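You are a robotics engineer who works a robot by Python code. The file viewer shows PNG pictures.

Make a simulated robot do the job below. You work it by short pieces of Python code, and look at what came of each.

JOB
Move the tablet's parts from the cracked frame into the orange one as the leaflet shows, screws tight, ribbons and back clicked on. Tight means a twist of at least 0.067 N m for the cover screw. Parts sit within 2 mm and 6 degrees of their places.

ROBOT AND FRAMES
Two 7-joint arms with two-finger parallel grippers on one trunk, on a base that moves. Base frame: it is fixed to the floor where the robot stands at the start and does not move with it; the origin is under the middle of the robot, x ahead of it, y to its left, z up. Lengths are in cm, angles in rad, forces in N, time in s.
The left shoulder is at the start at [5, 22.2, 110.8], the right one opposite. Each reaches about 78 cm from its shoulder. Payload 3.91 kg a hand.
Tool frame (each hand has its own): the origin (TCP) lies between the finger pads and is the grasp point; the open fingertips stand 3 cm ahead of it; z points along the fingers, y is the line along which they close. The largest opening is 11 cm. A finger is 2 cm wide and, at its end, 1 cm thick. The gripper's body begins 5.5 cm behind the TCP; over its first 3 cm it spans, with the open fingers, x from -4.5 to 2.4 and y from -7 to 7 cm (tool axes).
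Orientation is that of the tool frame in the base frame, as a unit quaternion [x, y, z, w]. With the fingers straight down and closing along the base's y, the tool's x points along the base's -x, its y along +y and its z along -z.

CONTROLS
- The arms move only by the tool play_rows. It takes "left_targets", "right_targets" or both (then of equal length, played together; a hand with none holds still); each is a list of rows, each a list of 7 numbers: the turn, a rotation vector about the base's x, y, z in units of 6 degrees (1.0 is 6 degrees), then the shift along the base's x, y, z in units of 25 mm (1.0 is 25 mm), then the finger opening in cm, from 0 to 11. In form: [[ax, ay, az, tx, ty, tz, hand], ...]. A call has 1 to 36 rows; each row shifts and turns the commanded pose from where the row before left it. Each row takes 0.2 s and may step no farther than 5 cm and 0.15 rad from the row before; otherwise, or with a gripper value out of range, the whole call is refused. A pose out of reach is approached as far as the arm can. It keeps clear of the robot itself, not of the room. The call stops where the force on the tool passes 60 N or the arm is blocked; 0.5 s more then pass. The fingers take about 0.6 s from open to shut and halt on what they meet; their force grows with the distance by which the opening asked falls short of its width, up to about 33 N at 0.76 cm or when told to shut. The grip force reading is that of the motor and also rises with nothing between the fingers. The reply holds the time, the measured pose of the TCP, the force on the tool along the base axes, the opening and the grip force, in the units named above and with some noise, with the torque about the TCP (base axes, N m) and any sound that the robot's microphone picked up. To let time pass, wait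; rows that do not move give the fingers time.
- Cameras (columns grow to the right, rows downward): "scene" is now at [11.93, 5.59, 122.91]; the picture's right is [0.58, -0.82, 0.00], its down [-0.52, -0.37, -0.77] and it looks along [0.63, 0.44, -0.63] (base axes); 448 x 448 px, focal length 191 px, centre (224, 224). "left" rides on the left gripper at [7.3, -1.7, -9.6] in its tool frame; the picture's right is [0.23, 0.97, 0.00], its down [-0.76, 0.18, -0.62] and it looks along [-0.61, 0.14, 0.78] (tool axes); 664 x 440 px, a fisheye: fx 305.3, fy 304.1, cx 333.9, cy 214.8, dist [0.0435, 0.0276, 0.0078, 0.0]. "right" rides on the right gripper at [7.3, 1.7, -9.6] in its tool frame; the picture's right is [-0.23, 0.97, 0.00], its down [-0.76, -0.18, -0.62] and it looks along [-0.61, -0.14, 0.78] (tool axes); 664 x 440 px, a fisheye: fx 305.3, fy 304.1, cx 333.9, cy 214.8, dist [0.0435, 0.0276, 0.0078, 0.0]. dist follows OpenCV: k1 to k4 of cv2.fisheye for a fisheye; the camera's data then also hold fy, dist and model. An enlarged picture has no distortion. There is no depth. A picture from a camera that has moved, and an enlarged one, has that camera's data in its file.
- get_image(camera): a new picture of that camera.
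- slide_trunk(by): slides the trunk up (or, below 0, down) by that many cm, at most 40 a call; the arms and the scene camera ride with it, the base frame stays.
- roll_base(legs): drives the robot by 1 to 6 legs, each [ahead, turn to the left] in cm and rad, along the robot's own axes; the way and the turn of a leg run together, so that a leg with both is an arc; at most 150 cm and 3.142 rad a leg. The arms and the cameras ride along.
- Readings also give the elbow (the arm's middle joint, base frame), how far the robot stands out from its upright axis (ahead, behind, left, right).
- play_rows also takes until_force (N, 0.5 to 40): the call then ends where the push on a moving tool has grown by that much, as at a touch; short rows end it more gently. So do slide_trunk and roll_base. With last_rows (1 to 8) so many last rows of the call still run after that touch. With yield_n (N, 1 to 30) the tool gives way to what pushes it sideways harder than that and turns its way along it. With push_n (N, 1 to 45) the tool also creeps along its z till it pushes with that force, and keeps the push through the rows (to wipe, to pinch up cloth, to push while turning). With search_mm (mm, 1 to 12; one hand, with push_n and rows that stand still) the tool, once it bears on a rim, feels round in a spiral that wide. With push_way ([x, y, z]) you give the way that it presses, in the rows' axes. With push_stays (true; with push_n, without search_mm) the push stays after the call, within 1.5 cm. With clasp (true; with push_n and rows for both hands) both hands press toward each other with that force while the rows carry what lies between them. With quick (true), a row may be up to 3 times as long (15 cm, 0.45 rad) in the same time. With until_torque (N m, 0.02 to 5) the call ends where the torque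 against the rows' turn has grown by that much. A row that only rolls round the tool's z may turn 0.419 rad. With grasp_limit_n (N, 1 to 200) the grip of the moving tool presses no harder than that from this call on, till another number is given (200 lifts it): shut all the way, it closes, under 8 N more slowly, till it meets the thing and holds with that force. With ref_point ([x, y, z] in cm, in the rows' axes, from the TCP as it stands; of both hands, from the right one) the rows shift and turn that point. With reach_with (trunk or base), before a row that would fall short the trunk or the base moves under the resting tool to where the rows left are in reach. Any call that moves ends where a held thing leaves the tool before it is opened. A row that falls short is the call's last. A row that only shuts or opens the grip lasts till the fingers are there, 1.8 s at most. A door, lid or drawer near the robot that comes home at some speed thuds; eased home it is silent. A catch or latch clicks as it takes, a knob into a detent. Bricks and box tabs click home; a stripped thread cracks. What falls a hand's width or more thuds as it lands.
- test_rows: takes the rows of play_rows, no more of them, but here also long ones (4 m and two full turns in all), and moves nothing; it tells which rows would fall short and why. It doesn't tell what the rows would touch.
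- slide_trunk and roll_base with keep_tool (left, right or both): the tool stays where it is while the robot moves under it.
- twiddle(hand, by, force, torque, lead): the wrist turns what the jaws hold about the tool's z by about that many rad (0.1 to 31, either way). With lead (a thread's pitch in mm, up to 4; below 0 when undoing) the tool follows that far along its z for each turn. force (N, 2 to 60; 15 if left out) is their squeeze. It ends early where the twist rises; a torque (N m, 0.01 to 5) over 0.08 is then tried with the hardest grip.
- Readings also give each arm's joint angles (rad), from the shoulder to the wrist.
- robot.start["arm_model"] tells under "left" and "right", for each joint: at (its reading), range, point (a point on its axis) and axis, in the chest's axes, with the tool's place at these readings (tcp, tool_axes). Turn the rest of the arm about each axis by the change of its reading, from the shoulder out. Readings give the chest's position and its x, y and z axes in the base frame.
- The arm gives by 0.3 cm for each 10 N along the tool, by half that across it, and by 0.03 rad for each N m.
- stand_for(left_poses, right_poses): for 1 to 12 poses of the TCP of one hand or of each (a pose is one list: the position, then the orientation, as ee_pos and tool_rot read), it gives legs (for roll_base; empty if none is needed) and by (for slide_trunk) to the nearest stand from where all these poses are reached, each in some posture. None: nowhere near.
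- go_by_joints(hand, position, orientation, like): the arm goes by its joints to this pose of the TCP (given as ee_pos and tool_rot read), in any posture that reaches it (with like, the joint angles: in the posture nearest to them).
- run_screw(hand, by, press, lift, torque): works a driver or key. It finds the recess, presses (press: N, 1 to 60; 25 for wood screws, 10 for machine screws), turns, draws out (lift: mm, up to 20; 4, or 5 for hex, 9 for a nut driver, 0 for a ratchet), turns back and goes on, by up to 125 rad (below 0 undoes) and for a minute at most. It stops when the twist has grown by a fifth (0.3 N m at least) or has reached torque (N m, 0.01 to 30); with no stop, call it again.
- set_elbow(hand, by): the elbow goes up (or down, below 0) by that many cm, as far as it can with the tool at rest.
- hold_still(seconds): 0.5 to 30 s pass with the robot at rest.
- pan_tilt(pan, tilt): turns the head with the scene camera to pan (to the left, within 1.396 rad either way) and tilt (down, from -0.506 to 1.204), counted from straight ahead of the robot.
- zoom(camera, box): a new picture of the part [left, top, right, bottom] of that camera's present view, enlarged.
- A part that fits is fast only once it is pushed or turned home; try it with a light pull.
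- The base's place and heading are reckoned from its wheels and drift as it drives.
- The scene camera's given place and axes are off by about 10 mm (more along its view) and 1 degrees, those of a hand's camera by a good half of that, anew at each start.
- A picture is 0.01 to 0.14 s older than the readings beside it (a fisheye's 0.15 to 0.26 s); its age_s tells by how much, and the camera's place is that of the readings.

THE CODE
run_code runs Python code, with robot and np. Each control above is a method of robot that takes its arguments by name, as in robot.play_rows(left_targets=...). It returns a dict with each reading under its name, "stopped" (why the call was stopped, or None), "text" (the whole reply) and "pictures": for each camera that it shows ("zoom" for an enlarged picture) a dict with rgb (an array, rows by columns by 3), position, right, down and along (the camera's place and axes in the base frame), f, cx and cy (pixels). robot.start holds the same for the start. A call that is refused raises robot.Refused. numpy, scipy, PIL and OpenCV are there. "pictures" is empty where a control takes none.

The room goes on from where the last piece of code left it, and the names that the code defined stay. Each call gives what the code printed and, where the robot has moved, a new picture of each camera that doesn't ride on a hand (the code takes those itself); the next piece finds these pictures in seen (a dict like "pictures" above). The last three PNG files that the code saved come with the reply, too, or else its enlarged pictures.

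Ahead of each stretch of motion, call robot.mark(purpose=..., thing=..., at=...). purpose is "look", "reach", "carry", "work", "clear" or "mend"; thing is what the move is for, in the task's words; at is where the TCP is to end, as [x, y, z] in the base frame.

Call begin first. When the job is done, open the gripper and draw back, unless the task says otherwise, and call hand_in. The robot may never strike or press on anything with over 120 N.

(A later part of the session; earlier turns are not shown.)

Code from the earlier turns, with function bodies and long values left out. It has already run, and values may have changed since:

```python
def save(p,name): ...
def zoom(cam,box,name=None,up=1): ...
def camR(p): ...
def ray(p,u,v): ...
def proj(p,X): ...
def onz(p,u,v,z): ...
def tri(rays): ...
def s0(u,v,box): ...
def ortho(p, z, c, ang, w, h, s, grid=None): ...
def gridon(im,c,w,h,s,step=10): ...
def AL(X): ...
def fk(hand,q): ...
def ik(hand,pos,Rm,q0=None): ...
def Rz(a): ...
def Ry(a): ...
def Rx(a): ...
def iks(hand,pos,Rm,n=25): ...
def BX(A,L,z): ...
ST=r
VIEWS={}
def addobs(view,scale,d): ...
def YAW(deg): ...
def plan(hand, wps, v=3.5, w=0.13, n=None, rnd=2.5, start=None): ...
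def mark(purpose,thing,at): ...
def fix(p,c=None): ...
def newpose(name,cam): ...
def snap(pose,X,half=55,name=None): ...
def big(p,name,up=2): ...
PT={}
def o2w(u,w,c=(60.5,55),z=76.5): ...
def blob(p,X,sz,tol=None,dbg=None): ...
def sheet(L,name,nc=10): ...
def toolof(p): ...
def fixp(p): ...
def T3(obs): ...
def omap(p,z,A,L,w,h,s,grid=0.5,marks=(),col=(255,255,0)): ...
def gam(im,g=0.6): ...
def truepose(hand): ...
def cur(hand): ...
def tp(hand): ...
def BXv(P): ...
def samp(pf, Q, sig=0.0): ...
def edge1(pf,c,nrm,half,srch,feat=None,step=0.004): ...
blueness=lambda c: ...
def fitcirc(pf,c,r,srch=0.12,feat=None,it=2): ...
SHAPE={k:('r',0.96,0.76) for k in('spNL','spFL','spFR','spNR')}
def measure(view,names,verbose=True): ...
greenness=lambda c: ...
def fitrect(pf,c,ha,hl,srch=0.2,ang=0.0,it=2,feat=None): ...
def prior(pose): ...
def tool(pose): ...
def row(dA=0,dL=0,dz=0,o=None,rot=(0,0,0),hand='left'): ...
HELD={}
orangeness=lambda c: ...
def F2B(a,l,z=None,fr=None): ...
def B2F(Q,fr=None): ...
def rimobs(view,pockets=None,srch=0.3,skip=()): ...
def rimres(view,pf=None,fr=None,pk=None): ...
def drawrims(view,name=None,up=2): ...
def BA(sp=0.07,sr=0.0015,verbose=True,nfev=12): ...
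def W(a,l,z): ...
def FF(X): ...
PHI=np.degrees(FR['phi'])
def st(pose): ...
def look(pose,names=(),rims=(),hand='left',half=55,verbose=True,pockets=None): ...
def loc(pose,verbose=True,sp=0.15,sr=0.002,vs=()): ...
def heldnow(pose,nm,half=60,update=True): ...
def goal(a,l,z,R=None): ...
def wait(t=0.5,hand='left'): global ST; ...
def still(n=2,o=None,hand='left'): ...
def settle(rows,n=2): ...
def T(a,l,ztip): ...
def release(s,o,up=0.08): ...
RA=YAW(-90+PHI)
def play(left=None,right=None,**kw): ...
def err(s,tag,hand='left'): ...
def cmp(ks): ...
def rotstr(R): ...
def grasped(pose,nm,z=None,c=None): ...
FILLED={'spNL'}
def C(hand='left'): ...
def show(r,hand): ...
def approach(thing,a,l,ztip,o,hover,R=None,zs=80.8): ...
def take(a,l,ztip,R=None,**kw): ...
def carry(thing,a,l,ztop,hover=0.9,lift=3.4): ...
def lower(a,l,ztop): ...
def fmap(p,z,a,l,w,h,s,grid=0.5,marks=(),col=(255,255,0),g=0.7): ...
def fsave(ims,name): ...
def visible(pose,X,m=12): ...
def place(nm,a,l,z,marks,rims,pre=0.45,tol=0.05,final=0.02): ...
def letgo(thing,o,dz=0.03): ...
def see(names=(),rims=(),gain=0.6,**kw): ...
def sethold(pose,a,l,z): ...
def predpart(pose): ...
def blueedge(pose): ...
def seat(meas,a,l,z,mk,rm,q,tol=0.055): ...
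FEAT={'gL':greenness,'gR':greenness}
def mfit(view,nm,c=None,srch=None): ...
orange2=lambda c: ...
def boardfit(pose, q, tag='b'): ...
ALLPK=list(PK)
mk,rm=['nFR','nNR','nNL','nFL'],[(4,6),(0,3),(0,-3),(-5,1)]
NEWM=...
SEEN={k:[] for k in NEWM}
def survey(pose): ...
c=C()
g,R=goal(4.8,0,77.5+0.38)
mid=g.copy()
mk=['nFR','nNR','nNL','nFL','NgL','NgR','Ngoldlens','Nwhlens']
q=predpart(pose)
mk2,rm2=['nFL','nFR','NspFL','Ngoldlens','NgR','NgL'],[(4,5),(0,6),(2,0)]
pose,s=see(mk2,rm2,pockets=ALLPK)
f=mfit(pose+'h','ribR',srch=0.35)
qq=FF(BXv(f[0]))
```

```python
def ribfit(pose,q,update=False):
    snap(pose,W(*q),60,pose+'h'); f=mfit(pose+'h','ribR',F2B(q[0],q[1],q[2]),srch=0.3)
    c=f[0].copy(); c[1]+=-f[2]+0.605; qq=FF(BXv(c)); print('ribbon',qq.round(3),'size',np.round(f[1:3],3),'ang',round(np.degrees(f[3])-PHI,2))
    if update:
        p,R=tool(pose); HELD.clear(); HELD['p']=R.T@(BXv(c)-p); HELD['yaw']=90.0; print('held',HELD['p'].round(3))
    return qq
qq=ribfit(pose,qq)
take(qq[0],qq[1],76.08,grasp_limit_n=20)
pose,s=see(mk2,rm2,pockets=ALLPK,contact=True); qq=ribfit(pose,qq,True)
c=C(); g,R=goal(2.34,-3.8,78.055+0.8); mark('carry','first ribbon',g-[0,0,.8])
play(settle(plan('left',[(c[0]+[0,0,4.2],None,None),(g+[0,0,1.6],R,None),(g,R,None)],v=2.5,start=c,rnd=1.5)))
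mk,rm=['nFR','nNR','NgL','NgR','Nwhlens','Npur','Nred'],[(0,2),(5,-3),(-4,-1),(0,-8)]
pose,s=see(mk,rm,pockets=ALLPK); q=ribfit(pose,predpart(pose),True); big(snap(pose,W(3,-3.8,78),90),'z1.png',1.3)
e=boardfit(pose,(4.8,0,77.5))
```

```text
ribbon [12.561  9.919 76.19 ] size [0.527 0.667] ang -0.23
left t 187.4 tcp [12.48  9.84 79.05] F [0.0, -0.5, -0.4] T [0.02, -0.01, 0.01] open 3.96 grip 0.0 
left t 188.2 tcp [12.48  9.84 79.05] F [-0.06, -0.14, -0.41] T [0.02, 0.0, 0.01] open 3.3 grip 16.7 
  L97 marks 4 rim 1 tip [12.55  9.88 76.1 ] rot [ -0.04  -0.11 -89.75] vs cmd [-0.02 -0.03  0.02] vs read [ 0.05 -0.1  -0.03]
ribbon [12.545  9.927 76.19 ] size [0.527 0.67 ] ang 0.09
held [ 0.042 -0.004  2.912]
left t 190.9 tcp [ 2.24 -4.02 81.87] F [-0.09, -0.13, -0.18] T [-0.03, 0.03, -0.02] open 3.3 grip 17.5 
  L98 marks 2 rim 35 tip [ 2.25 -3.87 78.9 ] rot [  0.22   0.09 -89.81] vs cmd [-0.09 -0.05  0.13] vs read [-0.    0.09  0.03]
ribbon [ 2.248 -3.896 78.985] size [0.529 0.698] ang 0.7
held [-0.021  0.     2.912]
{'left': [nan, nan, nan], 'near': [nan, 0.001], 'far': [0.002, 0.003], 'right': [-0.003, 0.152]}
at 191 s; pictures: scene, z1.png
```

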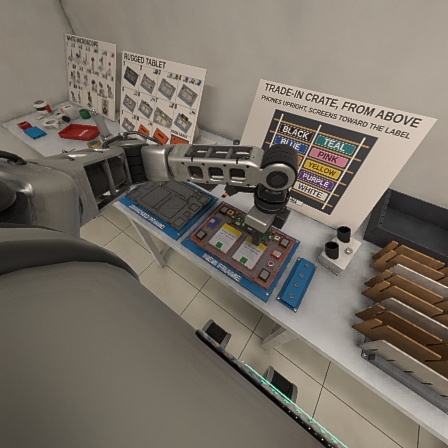

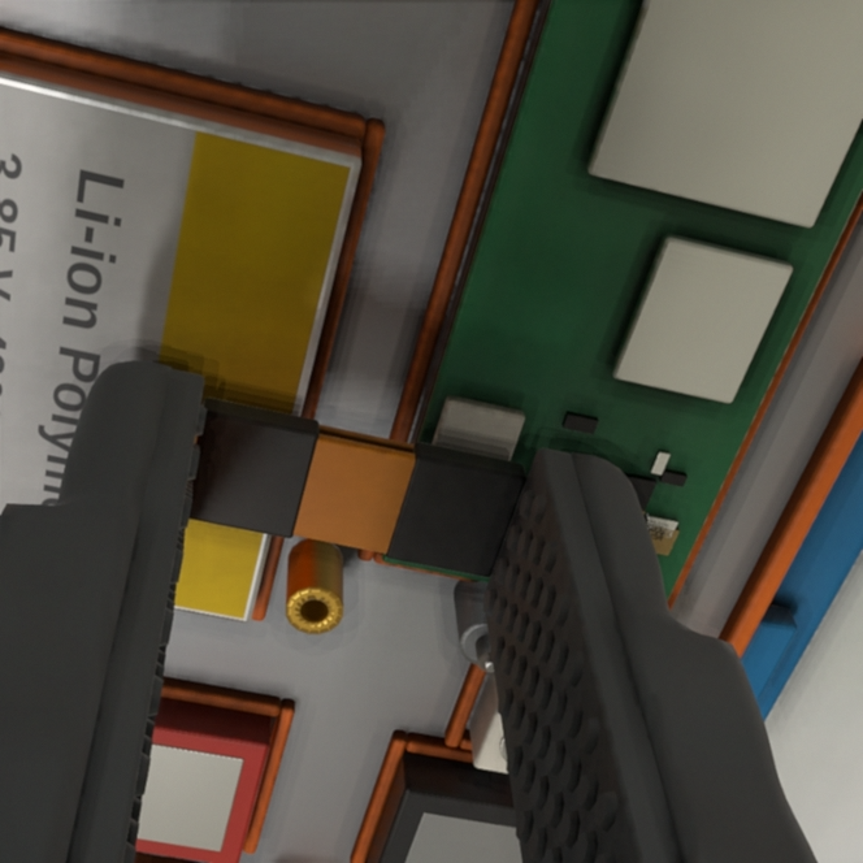

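```python
HELD['p']=np.array([0.042,-0.004,2.912])
lower(2.34,-3.8,78.055+0.25)
pose,s=see(mk,rm,pockets=ALLPK); q=predpart(pose); print(q.round(3))
mark('work','first ribbon',goal(2.34,-3.8,78.0)[0])
lower(2.34,-3.8,78.055-0.15)
pose,s=see(mk,rm,pockets=ALLPK,contact=True); q=predpart(pose); print(q.round(3)); big(snap(pose,W(3,-3.8,78),70),'z1.png',1.3)
```

```text
left t 192.0 tcp [ 2.39 -3.96 81.2 ] F [0.28, -0.35, -0.11] T [-0.02, 0.02, 0.01] open 3.3 grip 16.9 
  L99 marks 2 rim 32 tip [ 2.36 -3.8  78.19] rot [  0.26  -0.02 -89.83] vs cmd [ 0.01  0.03 -0.03] vs read [ 0.03  0.11 -0.03]
[ 2.356 -3.76  78.279]
left t 192.9 tcp [ 2.39 -3.73 81.07] F [-2.06, 3.56, 3.91] T [0.17, 0.07, 0.01] open 3.3 grip 17.3 heard: snap
  L100 marks 2 rim 33 tip [ 2.38 -3.83 77.98] rot [  0.23  -0.19 -89.76] vs cmd [ 0.02 -0.    0.16] vs read [-0.03 -0.12 -0.04]
[ 2.373 -3.79  78.065]
at 193 s; pictures: scene, z1.png
```

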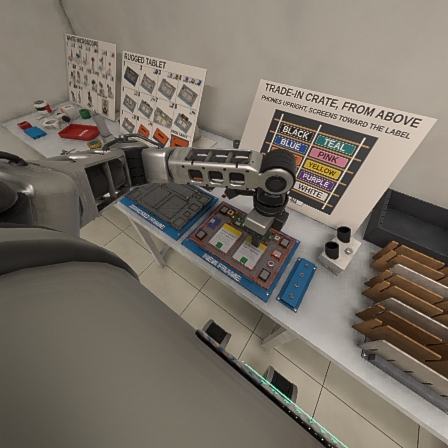

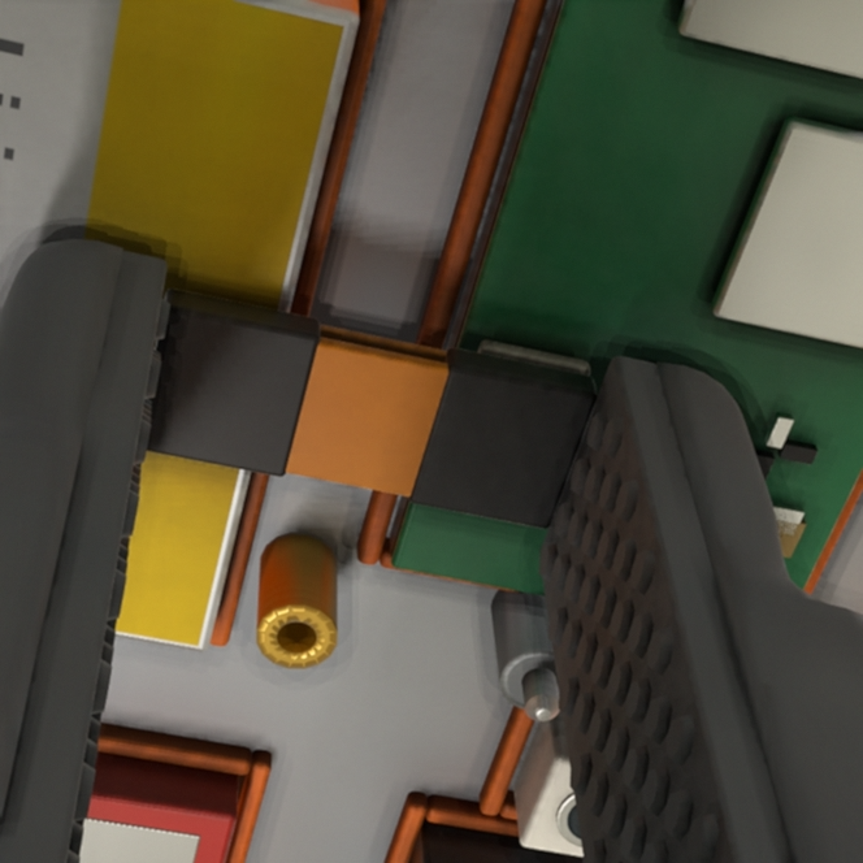

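```python
play([row(-0.02,0.03,-0.14),row(),row()])
mark('clear','first ribbon',C()[0]+[0,0,3]); play([row(dz=0.27,o=3.95),row(o=3.95)])
PT['ribL']=W(12.5,14.42,76.19)
approach('second ribbon',12.5,14.42,76.08,3.95,77.3,zs=80.0)
pose,s=see(mk2+['oFR'],rm2,pockets=ALLPK); qq=ribfit(pose,(12.5,14.42,76.19))
take(qq[0],qq[1],76.08)
pose,s=see(mk2+['oFR'],rm2,pockets=ALLPK,contact=True); qq=ribfit(pose,qq,True); big(VIEWS[pose+'h'],'z2.png',1)
c=C(); g,R=goal(2.34,3.8,78.055+0.8); mark('carry','second ribbon',g-[0,0,.8])
play(settle(plan('left',[(c[0]+[0,0,4.2],None,None),(g+[0,0,1.6],R,None),(g,R,None)],v=2.5,start=c,rnd=1.5)))
mk,rm=['nFL','nNL','NgL','NgR','Ngoldlens','NspFL','NspNL'],[(0,8),(5,4),(-4,6),(0,0)]
pose,s=see(mk,rm,pockets=ALLPK); print(predpart(pose).round(3))
lower(2.34,3.8,78.055+0.25)
pose,s=see(mk,rm,pockets=ALLPK); q=predpart(pose); print(q.round(3)); big(snap(pose,W(3,2,78),110),'z1.png',1.3)
```

```text
left t 193.6 tcp [ 2.39 -3.74 81.05] F [-3.26, 1.99, 7.27] T [0.09, 0.08, -0.03] open 3.3 grip 17.0 
left t 194.3 tcp [ 2.62 -4.08 80.83] F [-0.6, -0.4, 0.5] T [-0.01, 0.01, 0.01] open 3.92 grip 0.1 
left t 196.6 tcp [12.55 14.13 80.39] F [0.1, 0.37, -0.49] T [-0.01, 0.07, 0.01] open 3.92 grip 0.0 
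  L101 marks 3 rim 2 tip [12.65 14.08 77.37] rot [ -0.08  -0.26 -89.9 ] vs cmd [ 0.13 -0.33  0.07] vs read [ 0.03 -0.09 -0.03]
left t 197.2 tcp [12.55 14.13 80.41] F [-0.47, -0.21, 0.04] T [0.01, -0.01, -0.01] open 3.92 grip 0.0 
  L102 marks 3 rim 1 tip [12.6  14.11 77.38] rot [ -0.02  -0.45 -89.95] vs cmd [ 0.08 -0.31  0.08] vs read [-0.04 -0.05 -0.04]
ribbon [12.54  14.393 76.19 ] size [0.53  0.622] ang 0.18
left t 198.4 tcp [12.55 14.41 79.04] F [-0.1, 0.3, -1.3] T [-0.03, -0.01, 0.02] open 3.92 grip 0.2 
left t 199.4 tcp [12.56 14.4  79.04] F [0.05, 0.17, -0.13] T [0.02, -0.01, 0.01] open 3.32 grip 18.2 
  L103 marks 2 rim 1 tip [12.55 14.43 75.98] rot [  0.05  -0.31 -89.87] vs cmd [-0.    0.03 -0.1 ] vs read [ 0.    0.01 -0.  ]
ribbon [12.543 14.395 76.19 ] size [0.527 0.671] ang 0.27
held [-0.032 -0.009  2.792]
left t 201.9 tcp [ 2.2   4.18 81.59] F [0.33, -0.01, -0.33] T [0.0, 0.01, 0.02] open 3.32 grip 17.2 
  L104 marks 5 rim 37 tip [ 2.25  4.11 78.62] rot [ -0.22   0.21 -89.86] vs cmd [-0.09  0.29 -0.02] vs read [ 0.09 -0.03  0.02]
left t 202.5 tcp [ 2.21  4.19 81.59] F [-0.14, 0.18, -0.04] T [0.0, 0.01, 0.02] open 3.32 grip 18.0 
  L105 marks 5 rim 36 tip [ 2.27  4.1  78.62] rot [ -0.22   0.16 -89.88] vs cmd [-0.07  0.28 -0.03] vs read [ 0.09 -0.06  0.02]
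[ 2.258  4.067 78.827]
left t 203.4 tcp [ 2.51  3.7  81.01] F [0.06, -0.37, -0.23] T [0.01, 0.0, 0.01] open 3.32 grip 17.5 
  L106 marks 5 rim 36 tip [ 2.42  3.87 78.01] rot [ -0.19   0.22 -89.86] vs cmd [ 0.08  0.05 -0.09] vs read [-0.07  0.12 -0.04]
[ 2.41   3.84  78.217]
at 203 s; pictures: scene, z2.png, z1.png
```

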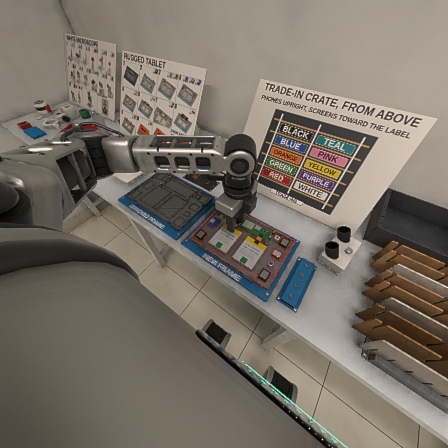

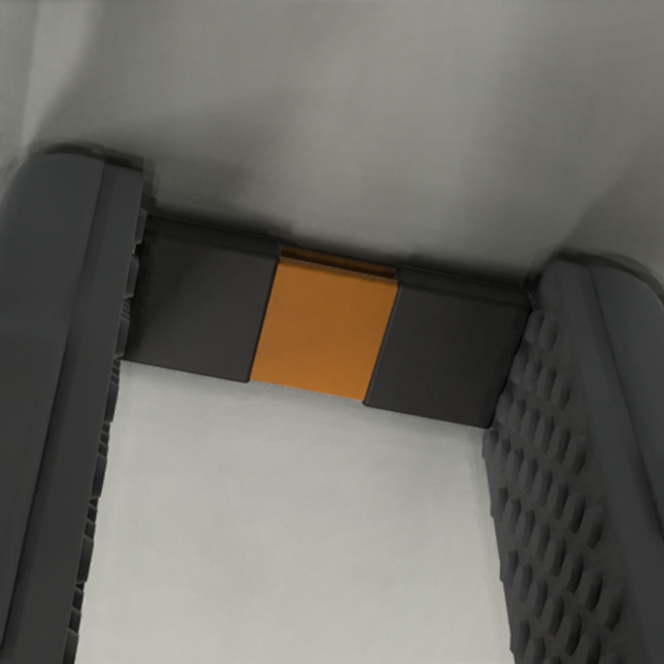

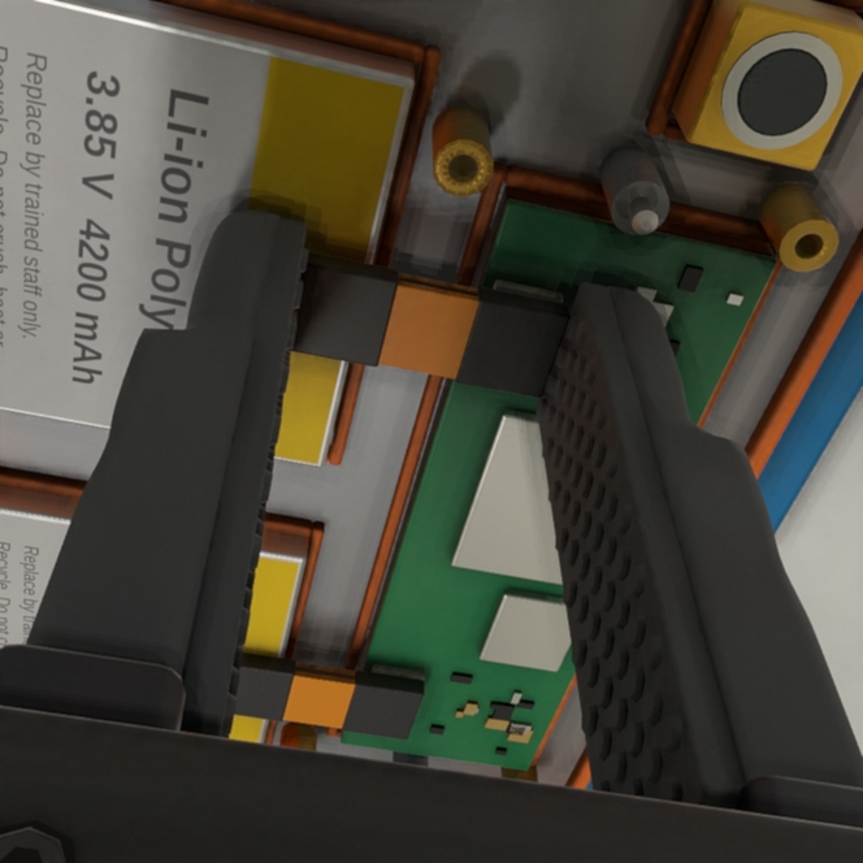

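```python
mark('work','second ribbon',goal(2.34,3.8,78.0)[0])
lower(2.34,3.8,78.055-0.2)
pose,s=see(mk,rm,pockets=ALLPK,contact=True); q=predpart(pose); print(q.round(3)); big(snap(pose,W(3,3.8,78),70),'z1.png',1.3)
```

```text
left t 204.3 tcp [ 2.4   3.77 80.93] F [-2.29, 2.14, 5.05] T [0.03, 0.03, -0.01] open 3.32 grip 17.8 heard: snap
  L107 marks 4 rim 35 tip [ 2.35  3.85 77.87] rot [ -0.19   0.18 -89.91] vs cmd [0.01 0.03 0.22] vs read [-0.02  0.04 -0.09]
[ 2.343  3.817 78.078]
at 204 s; pictures: scene, z1.png
```

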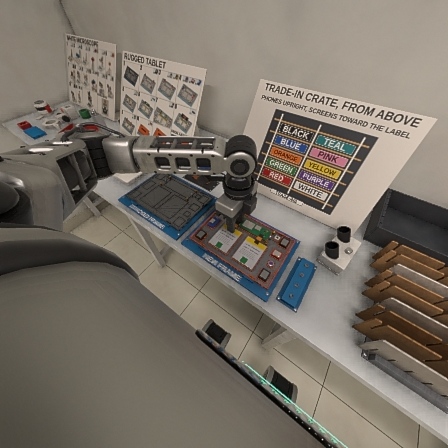

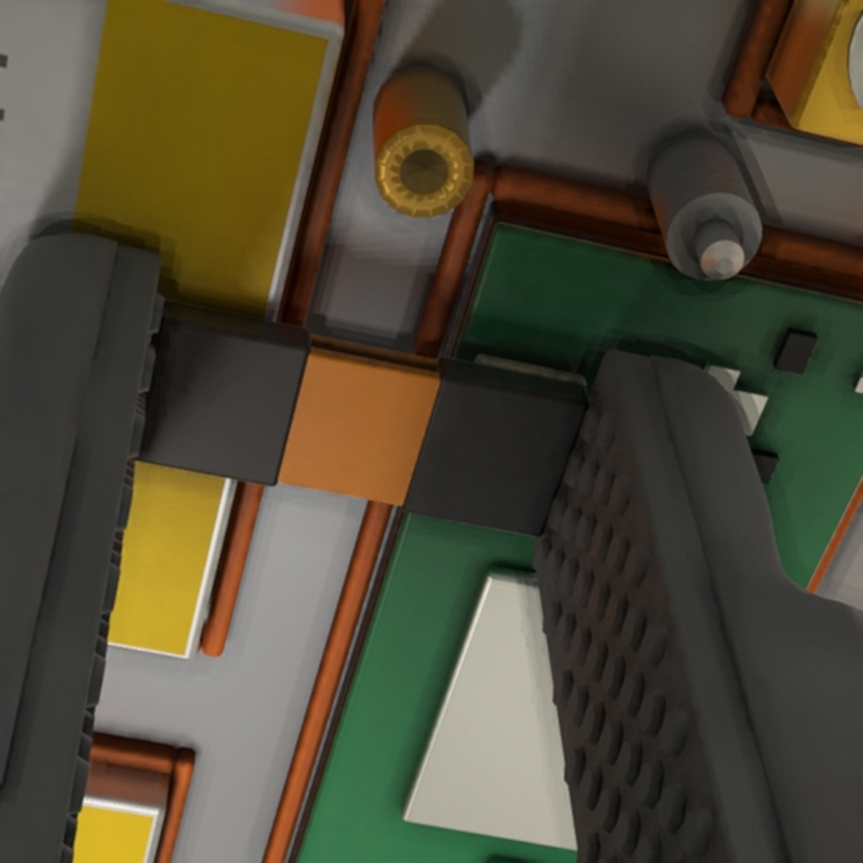

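```python
mark('clear','second ribbon',C()[0]+[0,0,3]); play([row(dz=0.28,o=3.95),row(o=3.95)])
approach('board cover',13.19,25.88,76.13,2.5,77.2,zs=80.0)
pose,s=see(['oFR','oFL','nFL','NspFL'])
def covholes(pose,a,l,z,which=((-2.15,6),(0,6),(2.15,6),(-2.15,-6),(2.15,-6),(0,-6)),name=None):
    out={}; ims=[]
    for i,(da,dl) in enumerate(which):
        X=W(a+da,l+dl,z)
        if not visible(pose,X): continue
        v=pose+'c%d'%i; snap(pose,X,55,v); f=fitcirc(fixp(VIEWS[v]),AL(X),0.21,0.12,None,3)
        if f is not None: q=FF(BXv(f[0])); out[(da,dl)]=q; print('  hole',(da,dl),'-> centre',(q[:2]-[da,dl]).round(3),'r',round(f[1],3))
        ims.append(fmap(v,z,a+da,l+dl,1.4,1.4,200,0.5,marks=[] if f is None else [(q[0],q[1],f[1])]))
    if name and ims: fsave(ims,name)
    return out
h=covholes(pose,13.19,25.88,76.0,name='z2.png'); big(snap(pose,W(13.2,27,76),140),'z1.png',1.3)
```

```text
left t 205.4 tcp [ 2.43  3.7  80.94] F [0.7, 1.1, -0.2] T [0.01, 0.02, -0.02] open 3.91 grip 0.2 
left t 208.1 tcp [13.05 25.88 80.01] F [0.17, -0.06, -0.7] T [-0.02, -0.02, -0.02] open 2.52 grip 0.0 
  L108 marks 0 rim 0 tip [13.02 25.91 77.1 ] rot [ -0.1    0.05 -89.87] vs cmd [-0.16  0.03 -0.1 ] vs read [0. 0. 0.]
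  hole (-2.15, 6) -> centre [13.175 25.861] r 0.176
  hole (0, 6) -> centre [13.176 25.859] r 0.176
  hole (2.15, 6) -> centre [13.17  25.875] r 0.182
  hole (2.15, -6) -> centre [13.196 25.883] r 0.164
  hole (0, -6) -> centre [13.202 25.838] r 0.188
at 208 s; pictures: scene, z2.png, z1.png
```

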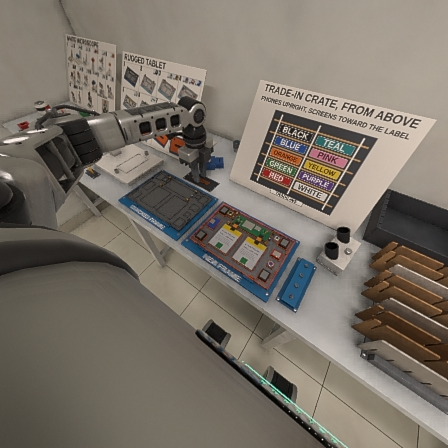

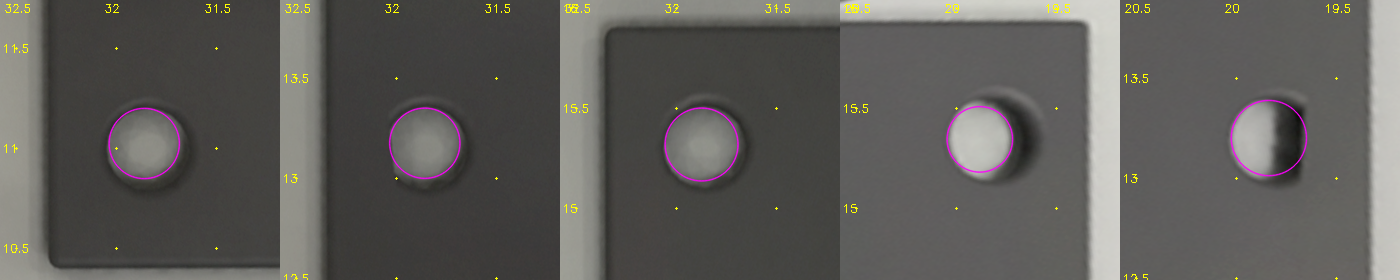

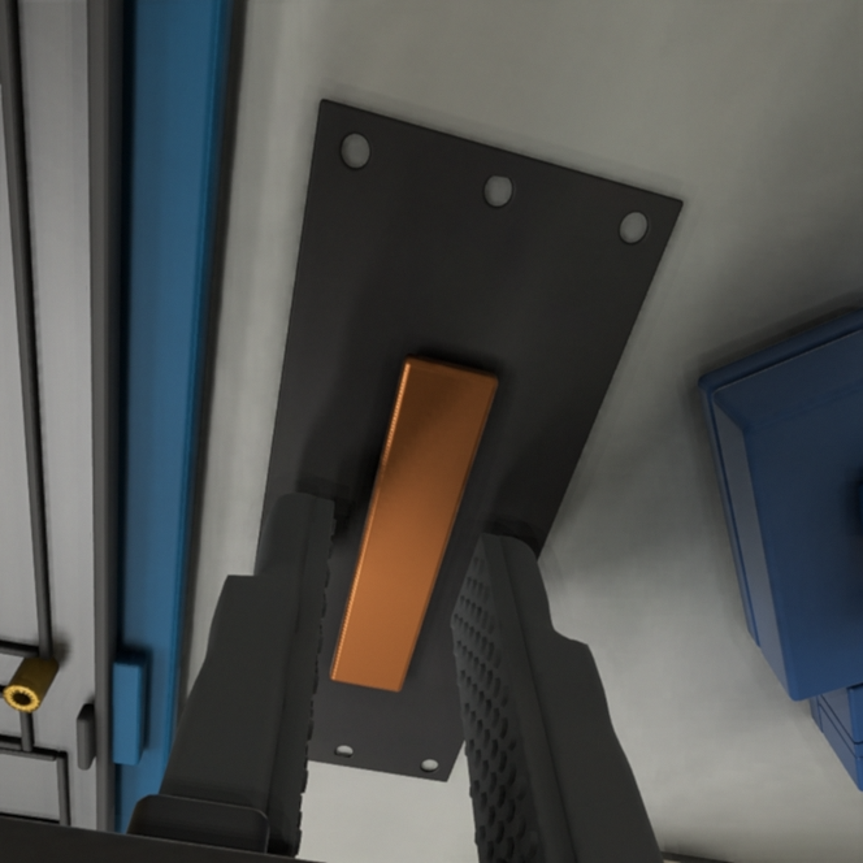

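```python
def outline(pose,q,ha,hl,feat=None,tag='o',srch=0.25,pts=None):
    for i,dl in enumerate((hl-1.5,-hl+1)): snap(pose,W(q[0],q[1]+dl,q[2]),80 if i==0 else 60,pose+tag+str(i))
    out={}
    for nm,P_,n,v in [('left',[(-1.2,hl),(1.2,hl)],(0,1,0),0),('near',[(-ha,hl-1),(-ha,hl-3)],(-1,0,0),0),('far',[(ha,hl-1),(ha,hl-3)],(1,0,0),0),('right',[(0.6,-hl),(1.6,-hl)],(0,-1,0),1),('farR',[(ha,-hl+0.8)],(1,0,0),1)]:
        pf=fixp(VIEWS[pose+tag+str(v)]); e=[edge1(pf,F2B(q[0]+a,q[1]+l,q[2]),np.array(n,float),0.25,srch,feat) for a,l in P_]
        out[nm]=np.array([np.nan if x is None else x for x in e])
    print({k:v.round(3).tolist() for k,v in out.items()}); return out
e=outline(pose,(13.16,25.85,76.0),2.75,6.5)
take(13.16,25.85,76.14,grasp_limit_n=15)
pose,s=see(['oFR','oFL','nFL','NspFL'],contact=True); e=outline(pose,(13.16,25.85,76.0),2.75,6.5); h=covholes(pose,13.16,25.85,76.0,which=((-2.15,6),(0,6),(2.15,6)))
big(snap(pose,W(13.2,27,76),140),'z1.png',1.3)
```

```text
{'left': [0.016, 0.021], 'near': [0.013, 0.005], 'far': [0.007, 0.01], 'right': [0.027, 0.023], 'farR': [0.036]}
left t 209.0 tcp [13.15 25.81 79.14] F [-0.7, -0.4, 0.5] T [0.04, 0.01, 0.0] open 2.51 grip 0.0 
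left t 210.2 tcp [13.14 25.8  79.15] F [-0.01, -0.12, 1.22] T [0.0, 0.01, -0.01] open 1.53 grip 12.5 
  L109 marks 0 rim 0 tip [13.19 25.85 76.13] rot [ -0.06  -0.08 -89.93] vs cmd [ 0.02  0.   -0.01] vs read [0. 0. 0.]
{'left': [0.06, 0.061], 'near': [-0.011, -0.017], 'far': [0.012, 0.013], 'right': [-0.051, -0.054], 'farR': [0.117]}
  hole (-2.15, 6) -> centre [13.198 25.906] r 0.176
  hole (0, 6) -> centre [13.194 25.901] r 0.176
  hole (2.15, 6) -> centre [13.18  25.914] r 0.181
at 210 s; pictures: scene, z1.png
```

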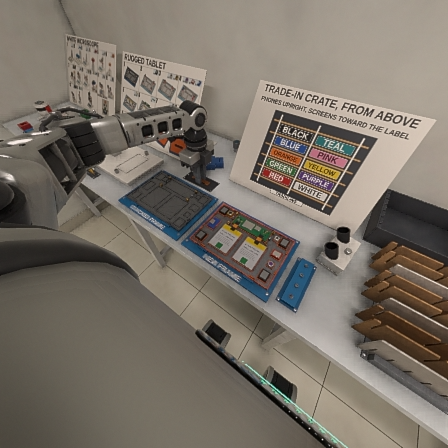

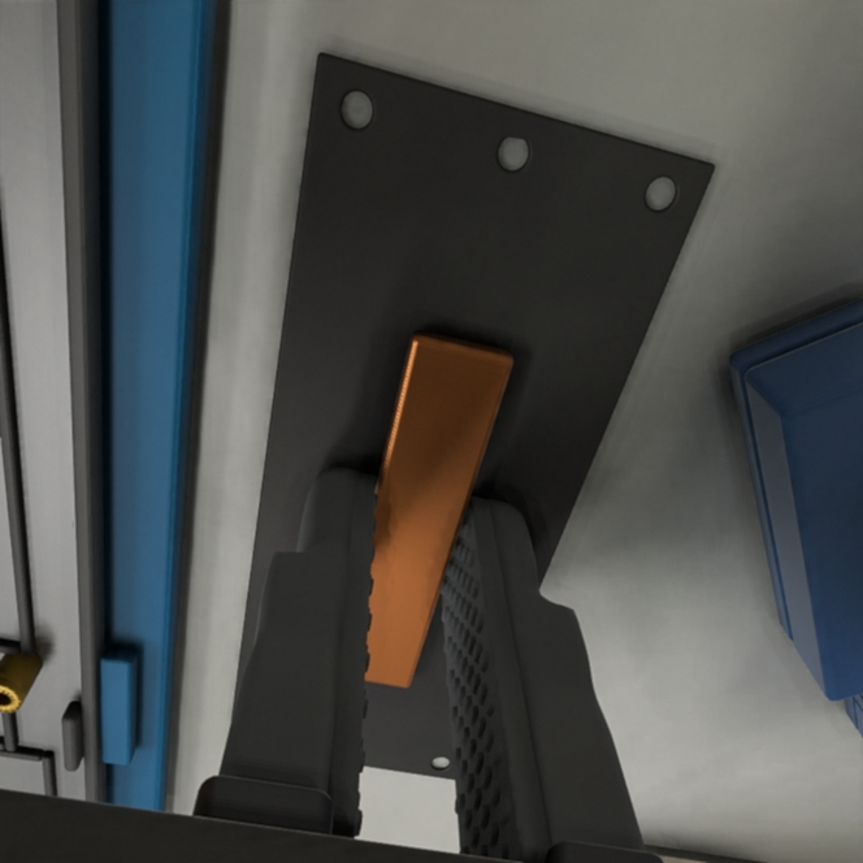

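```python
sethold(pose,13.185,25.906,76.0); HELD['yaw']=90.0
c=C(); g,R=goal(4.45,0,78.23+1.3); mark('carry','board cover',g-[0,0,1.3])
play(settle(plan('left',[(c[0]+[0,0,5.0],None,None),(g+[0,0,1.6],R,None),(g,R,None)],v=3,start=c,rnd=1.5)))
mk,rm=['nFR','nNR','nNL','nFL','NgL','NgR','Ngoldlens','Nwhlens','Npur'],[(3,7),(0,3),(0,-3),(-5,1)]
pose,s=see(mk,rm,pockets=ALLPK); q=predpart(pose); print(q.round(3))
lower(4.45,0,78.23+0.58)
pose,s=see(mk,rm,pockets=ALLPK); q=predpart(pose); print(q.round(3)); e=outline(pose,q,2.75,6.5)
big(snap(pose,W(4.45,3,78.5),110),'z1.png',1.3)
```

```text
held [ 0.055 -0.003  3.134]
left t 213.3 tcp [ 4.67 -0.49 82.56] F [-0.19, 0.25, -0.77] T [0.01, -0.05, 0.0] open 1.53 grip 12.8 
  L110 marks 2 rim 2 tip [ 4.55 -0.42 79.5 ] rot [  0.17  -0.15 -89.68] vs cmd [ 0.09 -0.37 -0.16] vs read [-0.14 -0.01 -0.04]
left t 213.9 tcp [ 4.67 -0.47 82.59] F [0.05, -0.18, -0.09] T [-0.01, 0.01, 0.03] open 1.53 grip 12.5 
  L111 marks 2 rim 4 tip [ 4.63 -0.45 79.55] rot [  0.18  -0.18 -89.86] vs cmd [ 0.17 -0.4  -0.11] vs read [-0.05 -0.06 -0.02]
[ 4.627 -0.394 79.416]
left t 215.0 tcp [ 4.48  0.15 82.03] F [0.07, 0.08, -0.75] T [0.01, -0.05, 0.02] open 1.53 grip 13.3 
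  L112 marks 3 rim 1 tip [ 4.49  0.03 79.09] rot [  0.23  -0.18 -89.85] vs cmd [0.03 0.08 0.15] vs read [-0.04 -0.13  0.08]
[ 4.488  0.091 78.958]
{'left': [0.108, 0.034], 'near': [0.125, 0.003], 'far': [0.13, 0.131], 'right': [0.186, -0.019], 'farR': [-0.187]}
at 215 s; pictures: scene, z1.png
```

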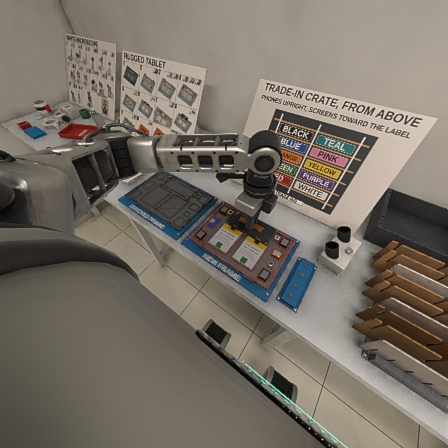

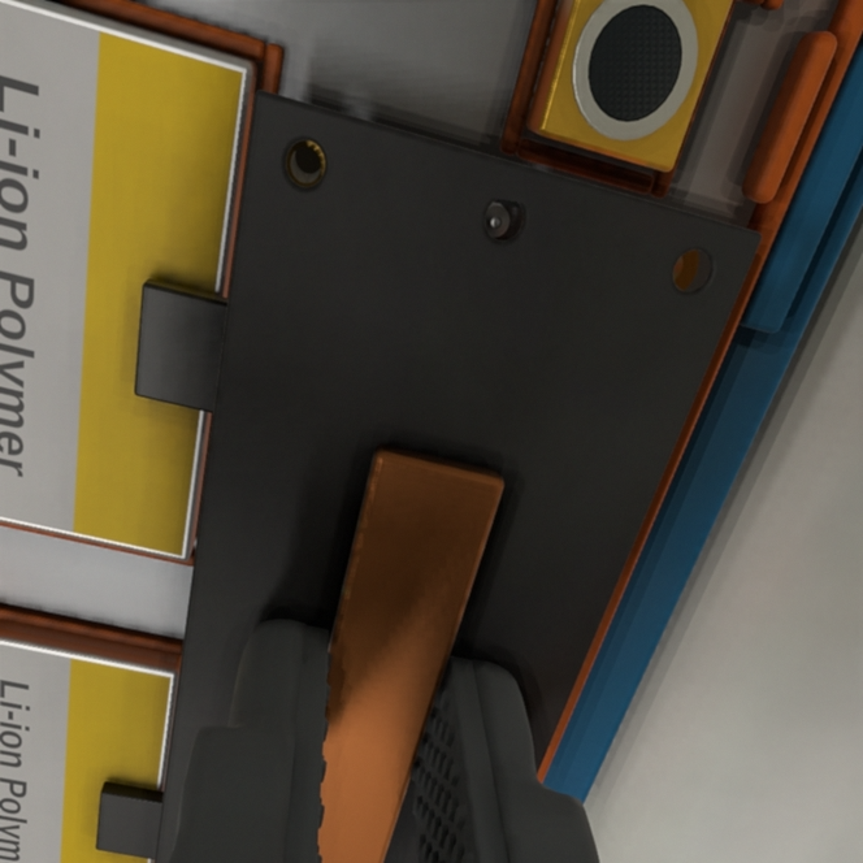

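```python
lower(4.45,0,78.23)
pose,s=see(mk,rm,pockets=ALLPK,contact=True); q=predpart(pose); print(q.round(3))
big(snap(pose,W(4.45,3,78.3),110),'z1.png',1.3); big(snap(pose,W(4.45,-6,78.3),55),'z2.png',1)
newpose('S7','scene'); big(snap('S7',W(3,-3,78),37),'z3.png',2)
```

```text
left t 216.1 tcp [ 4.6  -0.05 81.32] F [0.28, -0.33, 0.25] T [-0.05, 0.0, -0.02] open 1.53 grip 13.3 
  L113 marks 2 rim 1 tip [ 4.46 -0.1  78.3 ] rot [  0.07  -0.18 -89.84] vs cmd [ 0.   -0.05 -0.06] vs read [-0.19 -0.08 -0.04]
[ 4.461 -0.042 78.17 ]
at 216 s; pictures: scene, z1.png, z2.png, z3.png
```

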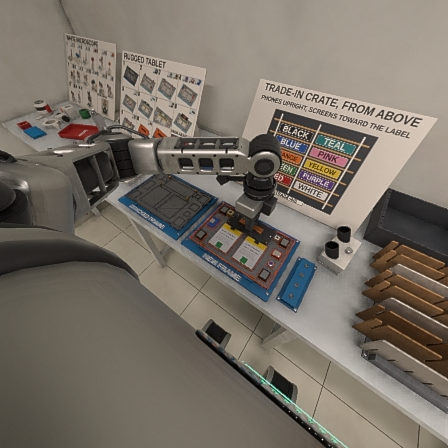

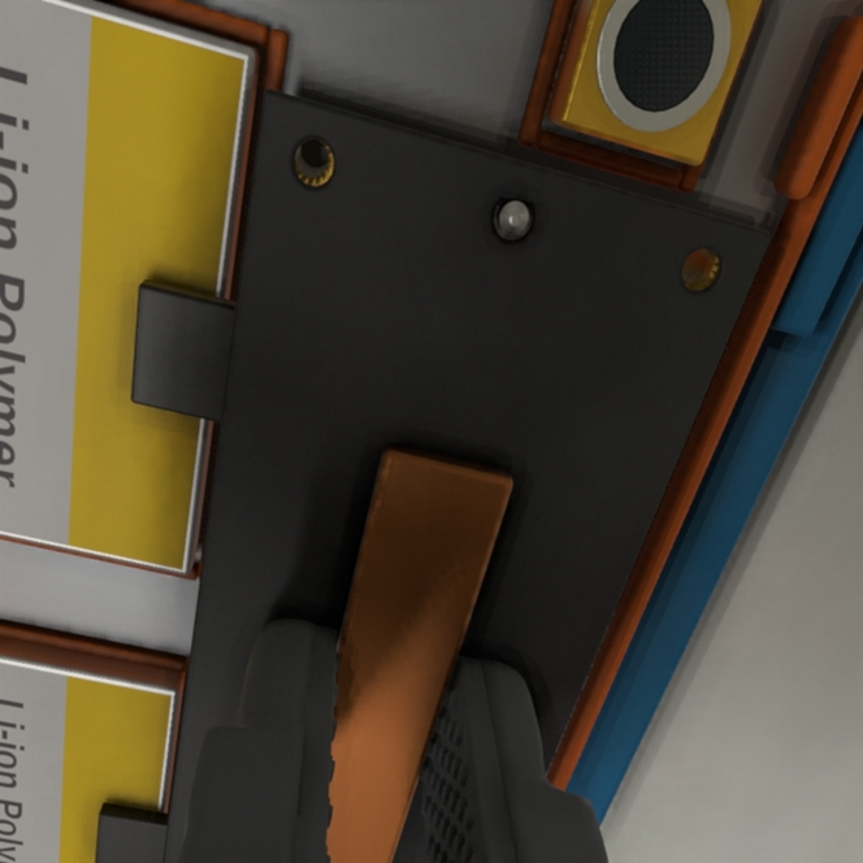

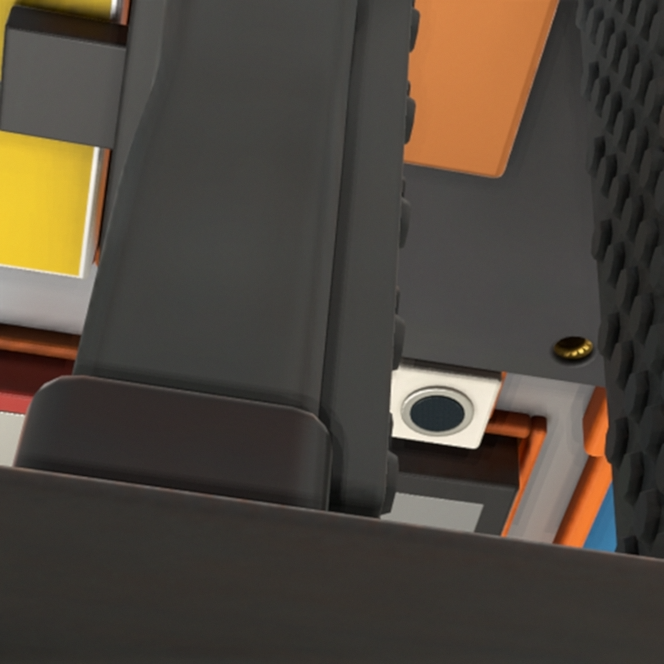

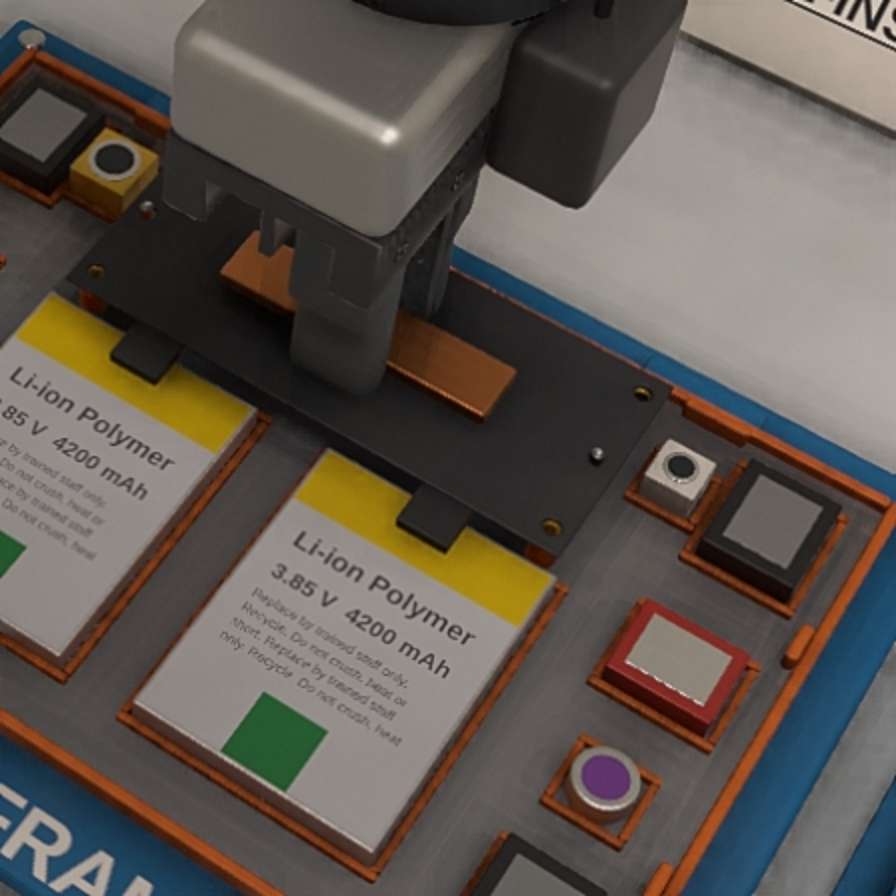

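```python
for v in('scr1','scr2','L1b'): print(v,FF(fixp(VIEWS[v])['position']))
fsave([fmap(v,78.1,-1.7,-17.7,4.5,13,75) for v in('scr1','scr2','L1b')]+[fmap(snap('S7',W(-1.7,-17.7,78),37),78.1,-1.7,-17.7,4.5,13,75)],'z1.png')
big(VIEWS['scr2'],'z2.png',1.5)
```

```text
scr1 [ 3.606 -2.779 90.652]
scr2 [-7.249 -2.56  90.366]
L1b [-11.104  27.466 120.089]
at 216 s; pictures: z1.png, z2.png
```

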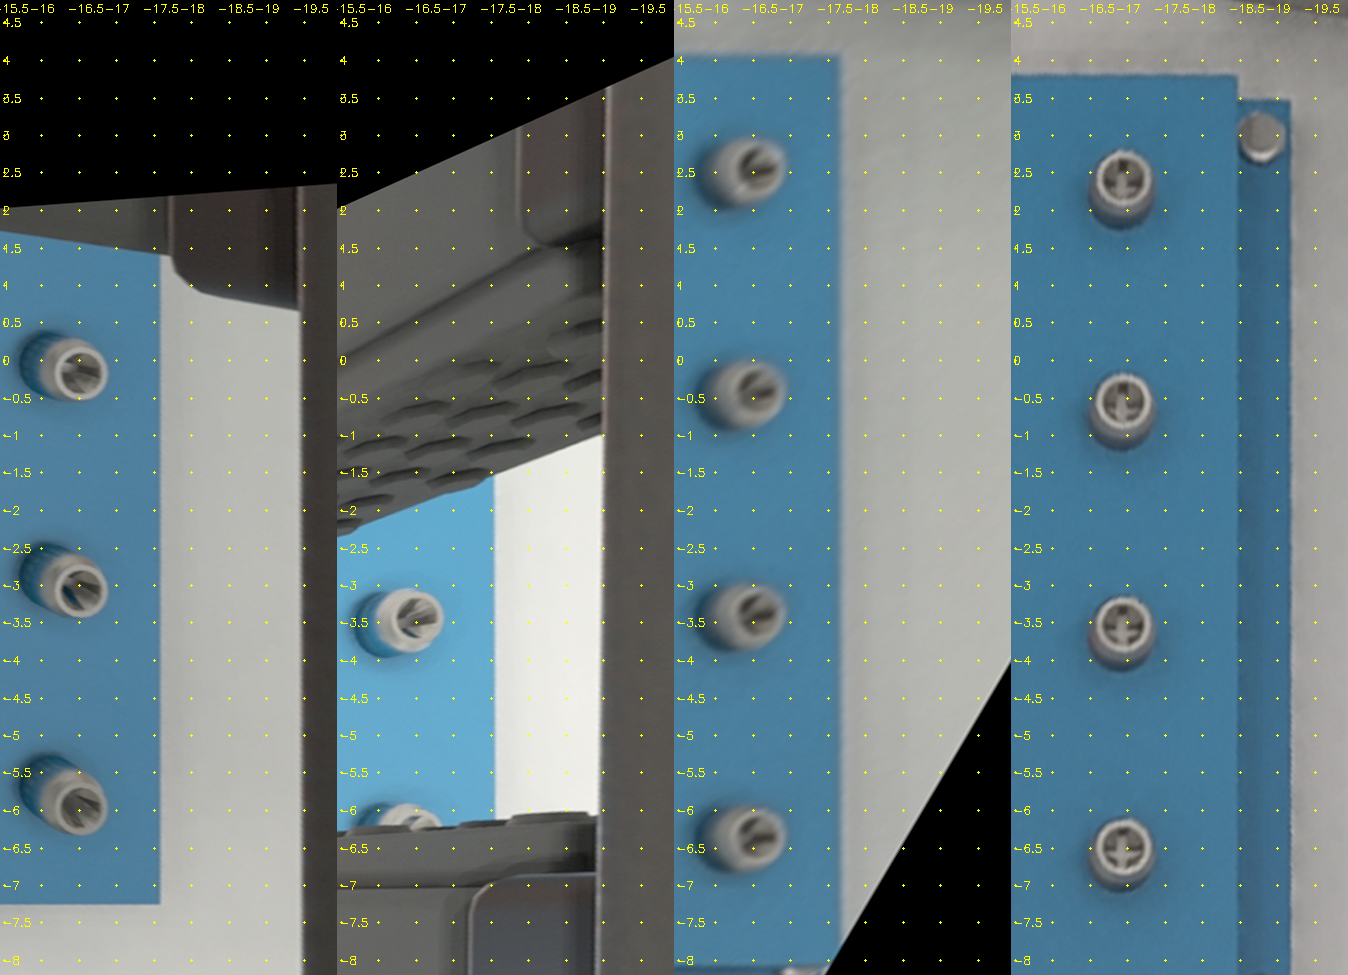

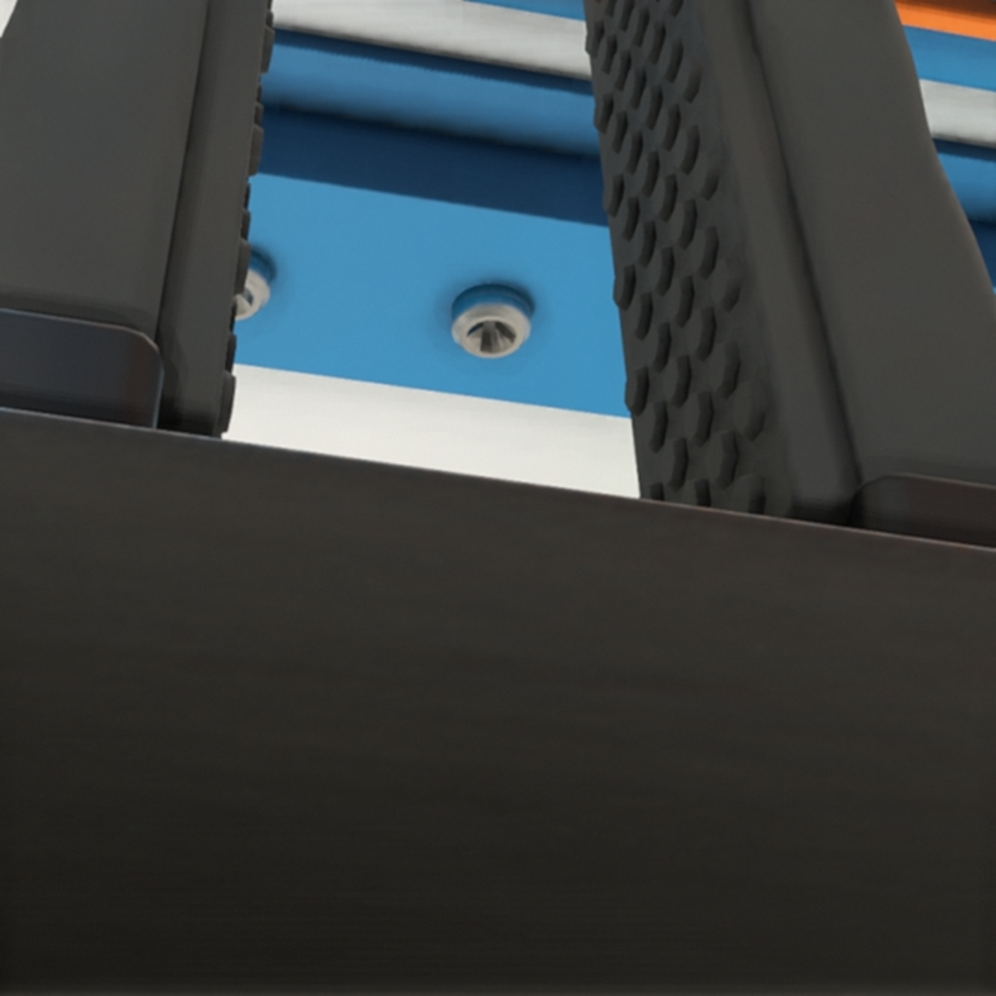

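```python
letgo('board cover',2.3,dz=0.03)
c=C(); rows=plan('left',[(c[0]+[0,0,2.2],None,None),(T(2.7,-17,80.3),RA,1.7),(T(2.7,-17,78.5),RA,None)],start=c,rnd=1.5)
print(robot.test_rows(left_targets=rows+plan('left',[(T(-6.3,-17,77.3),RA,None)],start=(T(2.7,-17,78.5),RA,0)))['text'])
approach('first cover screw',2.7,-17,77.38,1.7,78.5,zs=80.4)
mkh,rmh=['nFR','nNR','NspFR','NspNR','Nred','Npur'],[(0,-9.5),(5,-9.5),(-4,-9.5)]
pose,s=see(mkh,rmh,pockets=ALLPK); print(ST['left_joint angles'])
snap(pose,W(2.7,-17,77.5),55,pose+'h'); big(VIEWS[pose+'h'],'z1.png',1.3)
fsave([fmap(pose+'h',77.64,2.7,-17,2,2,250,marks=[(2.7,-17,0.29)]),fmap(pose+'h',77.24,2.7,-17,2,2,250,marks=[(2.7,-17,0.43)])],'z2.png'); big(VIEWS[pose],'z3.png',1.5)
```

```text
left t 216.9 tcp [ 4.59 -0.03 81.32] F [0.7, -0.5, 0.2] T [-0.02, -0.03, -0.02] open 2.31 grip 0.1 
every row is in reach
left t 219.1 tcp [  2.84 -16.87  81.68] F [0.19, -0.23, -0.17] T [-0.02, -0.04, 0.01] open 1.65 grip 0.1 
  L114 marks 3 rim 10 tip [  2.74 -16.88  78.62] rot [  0.02   0.33 -89.76] vs cmd [0.05 0.12 0.12] vs read [-0.05 -0.03 -0.07]
[1.082, 0.227, -1.346, 1.684, 1.11, -1.716, -0.218]
at 219 s; pictures: scene, z1.png, z2.png, z3.png
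```

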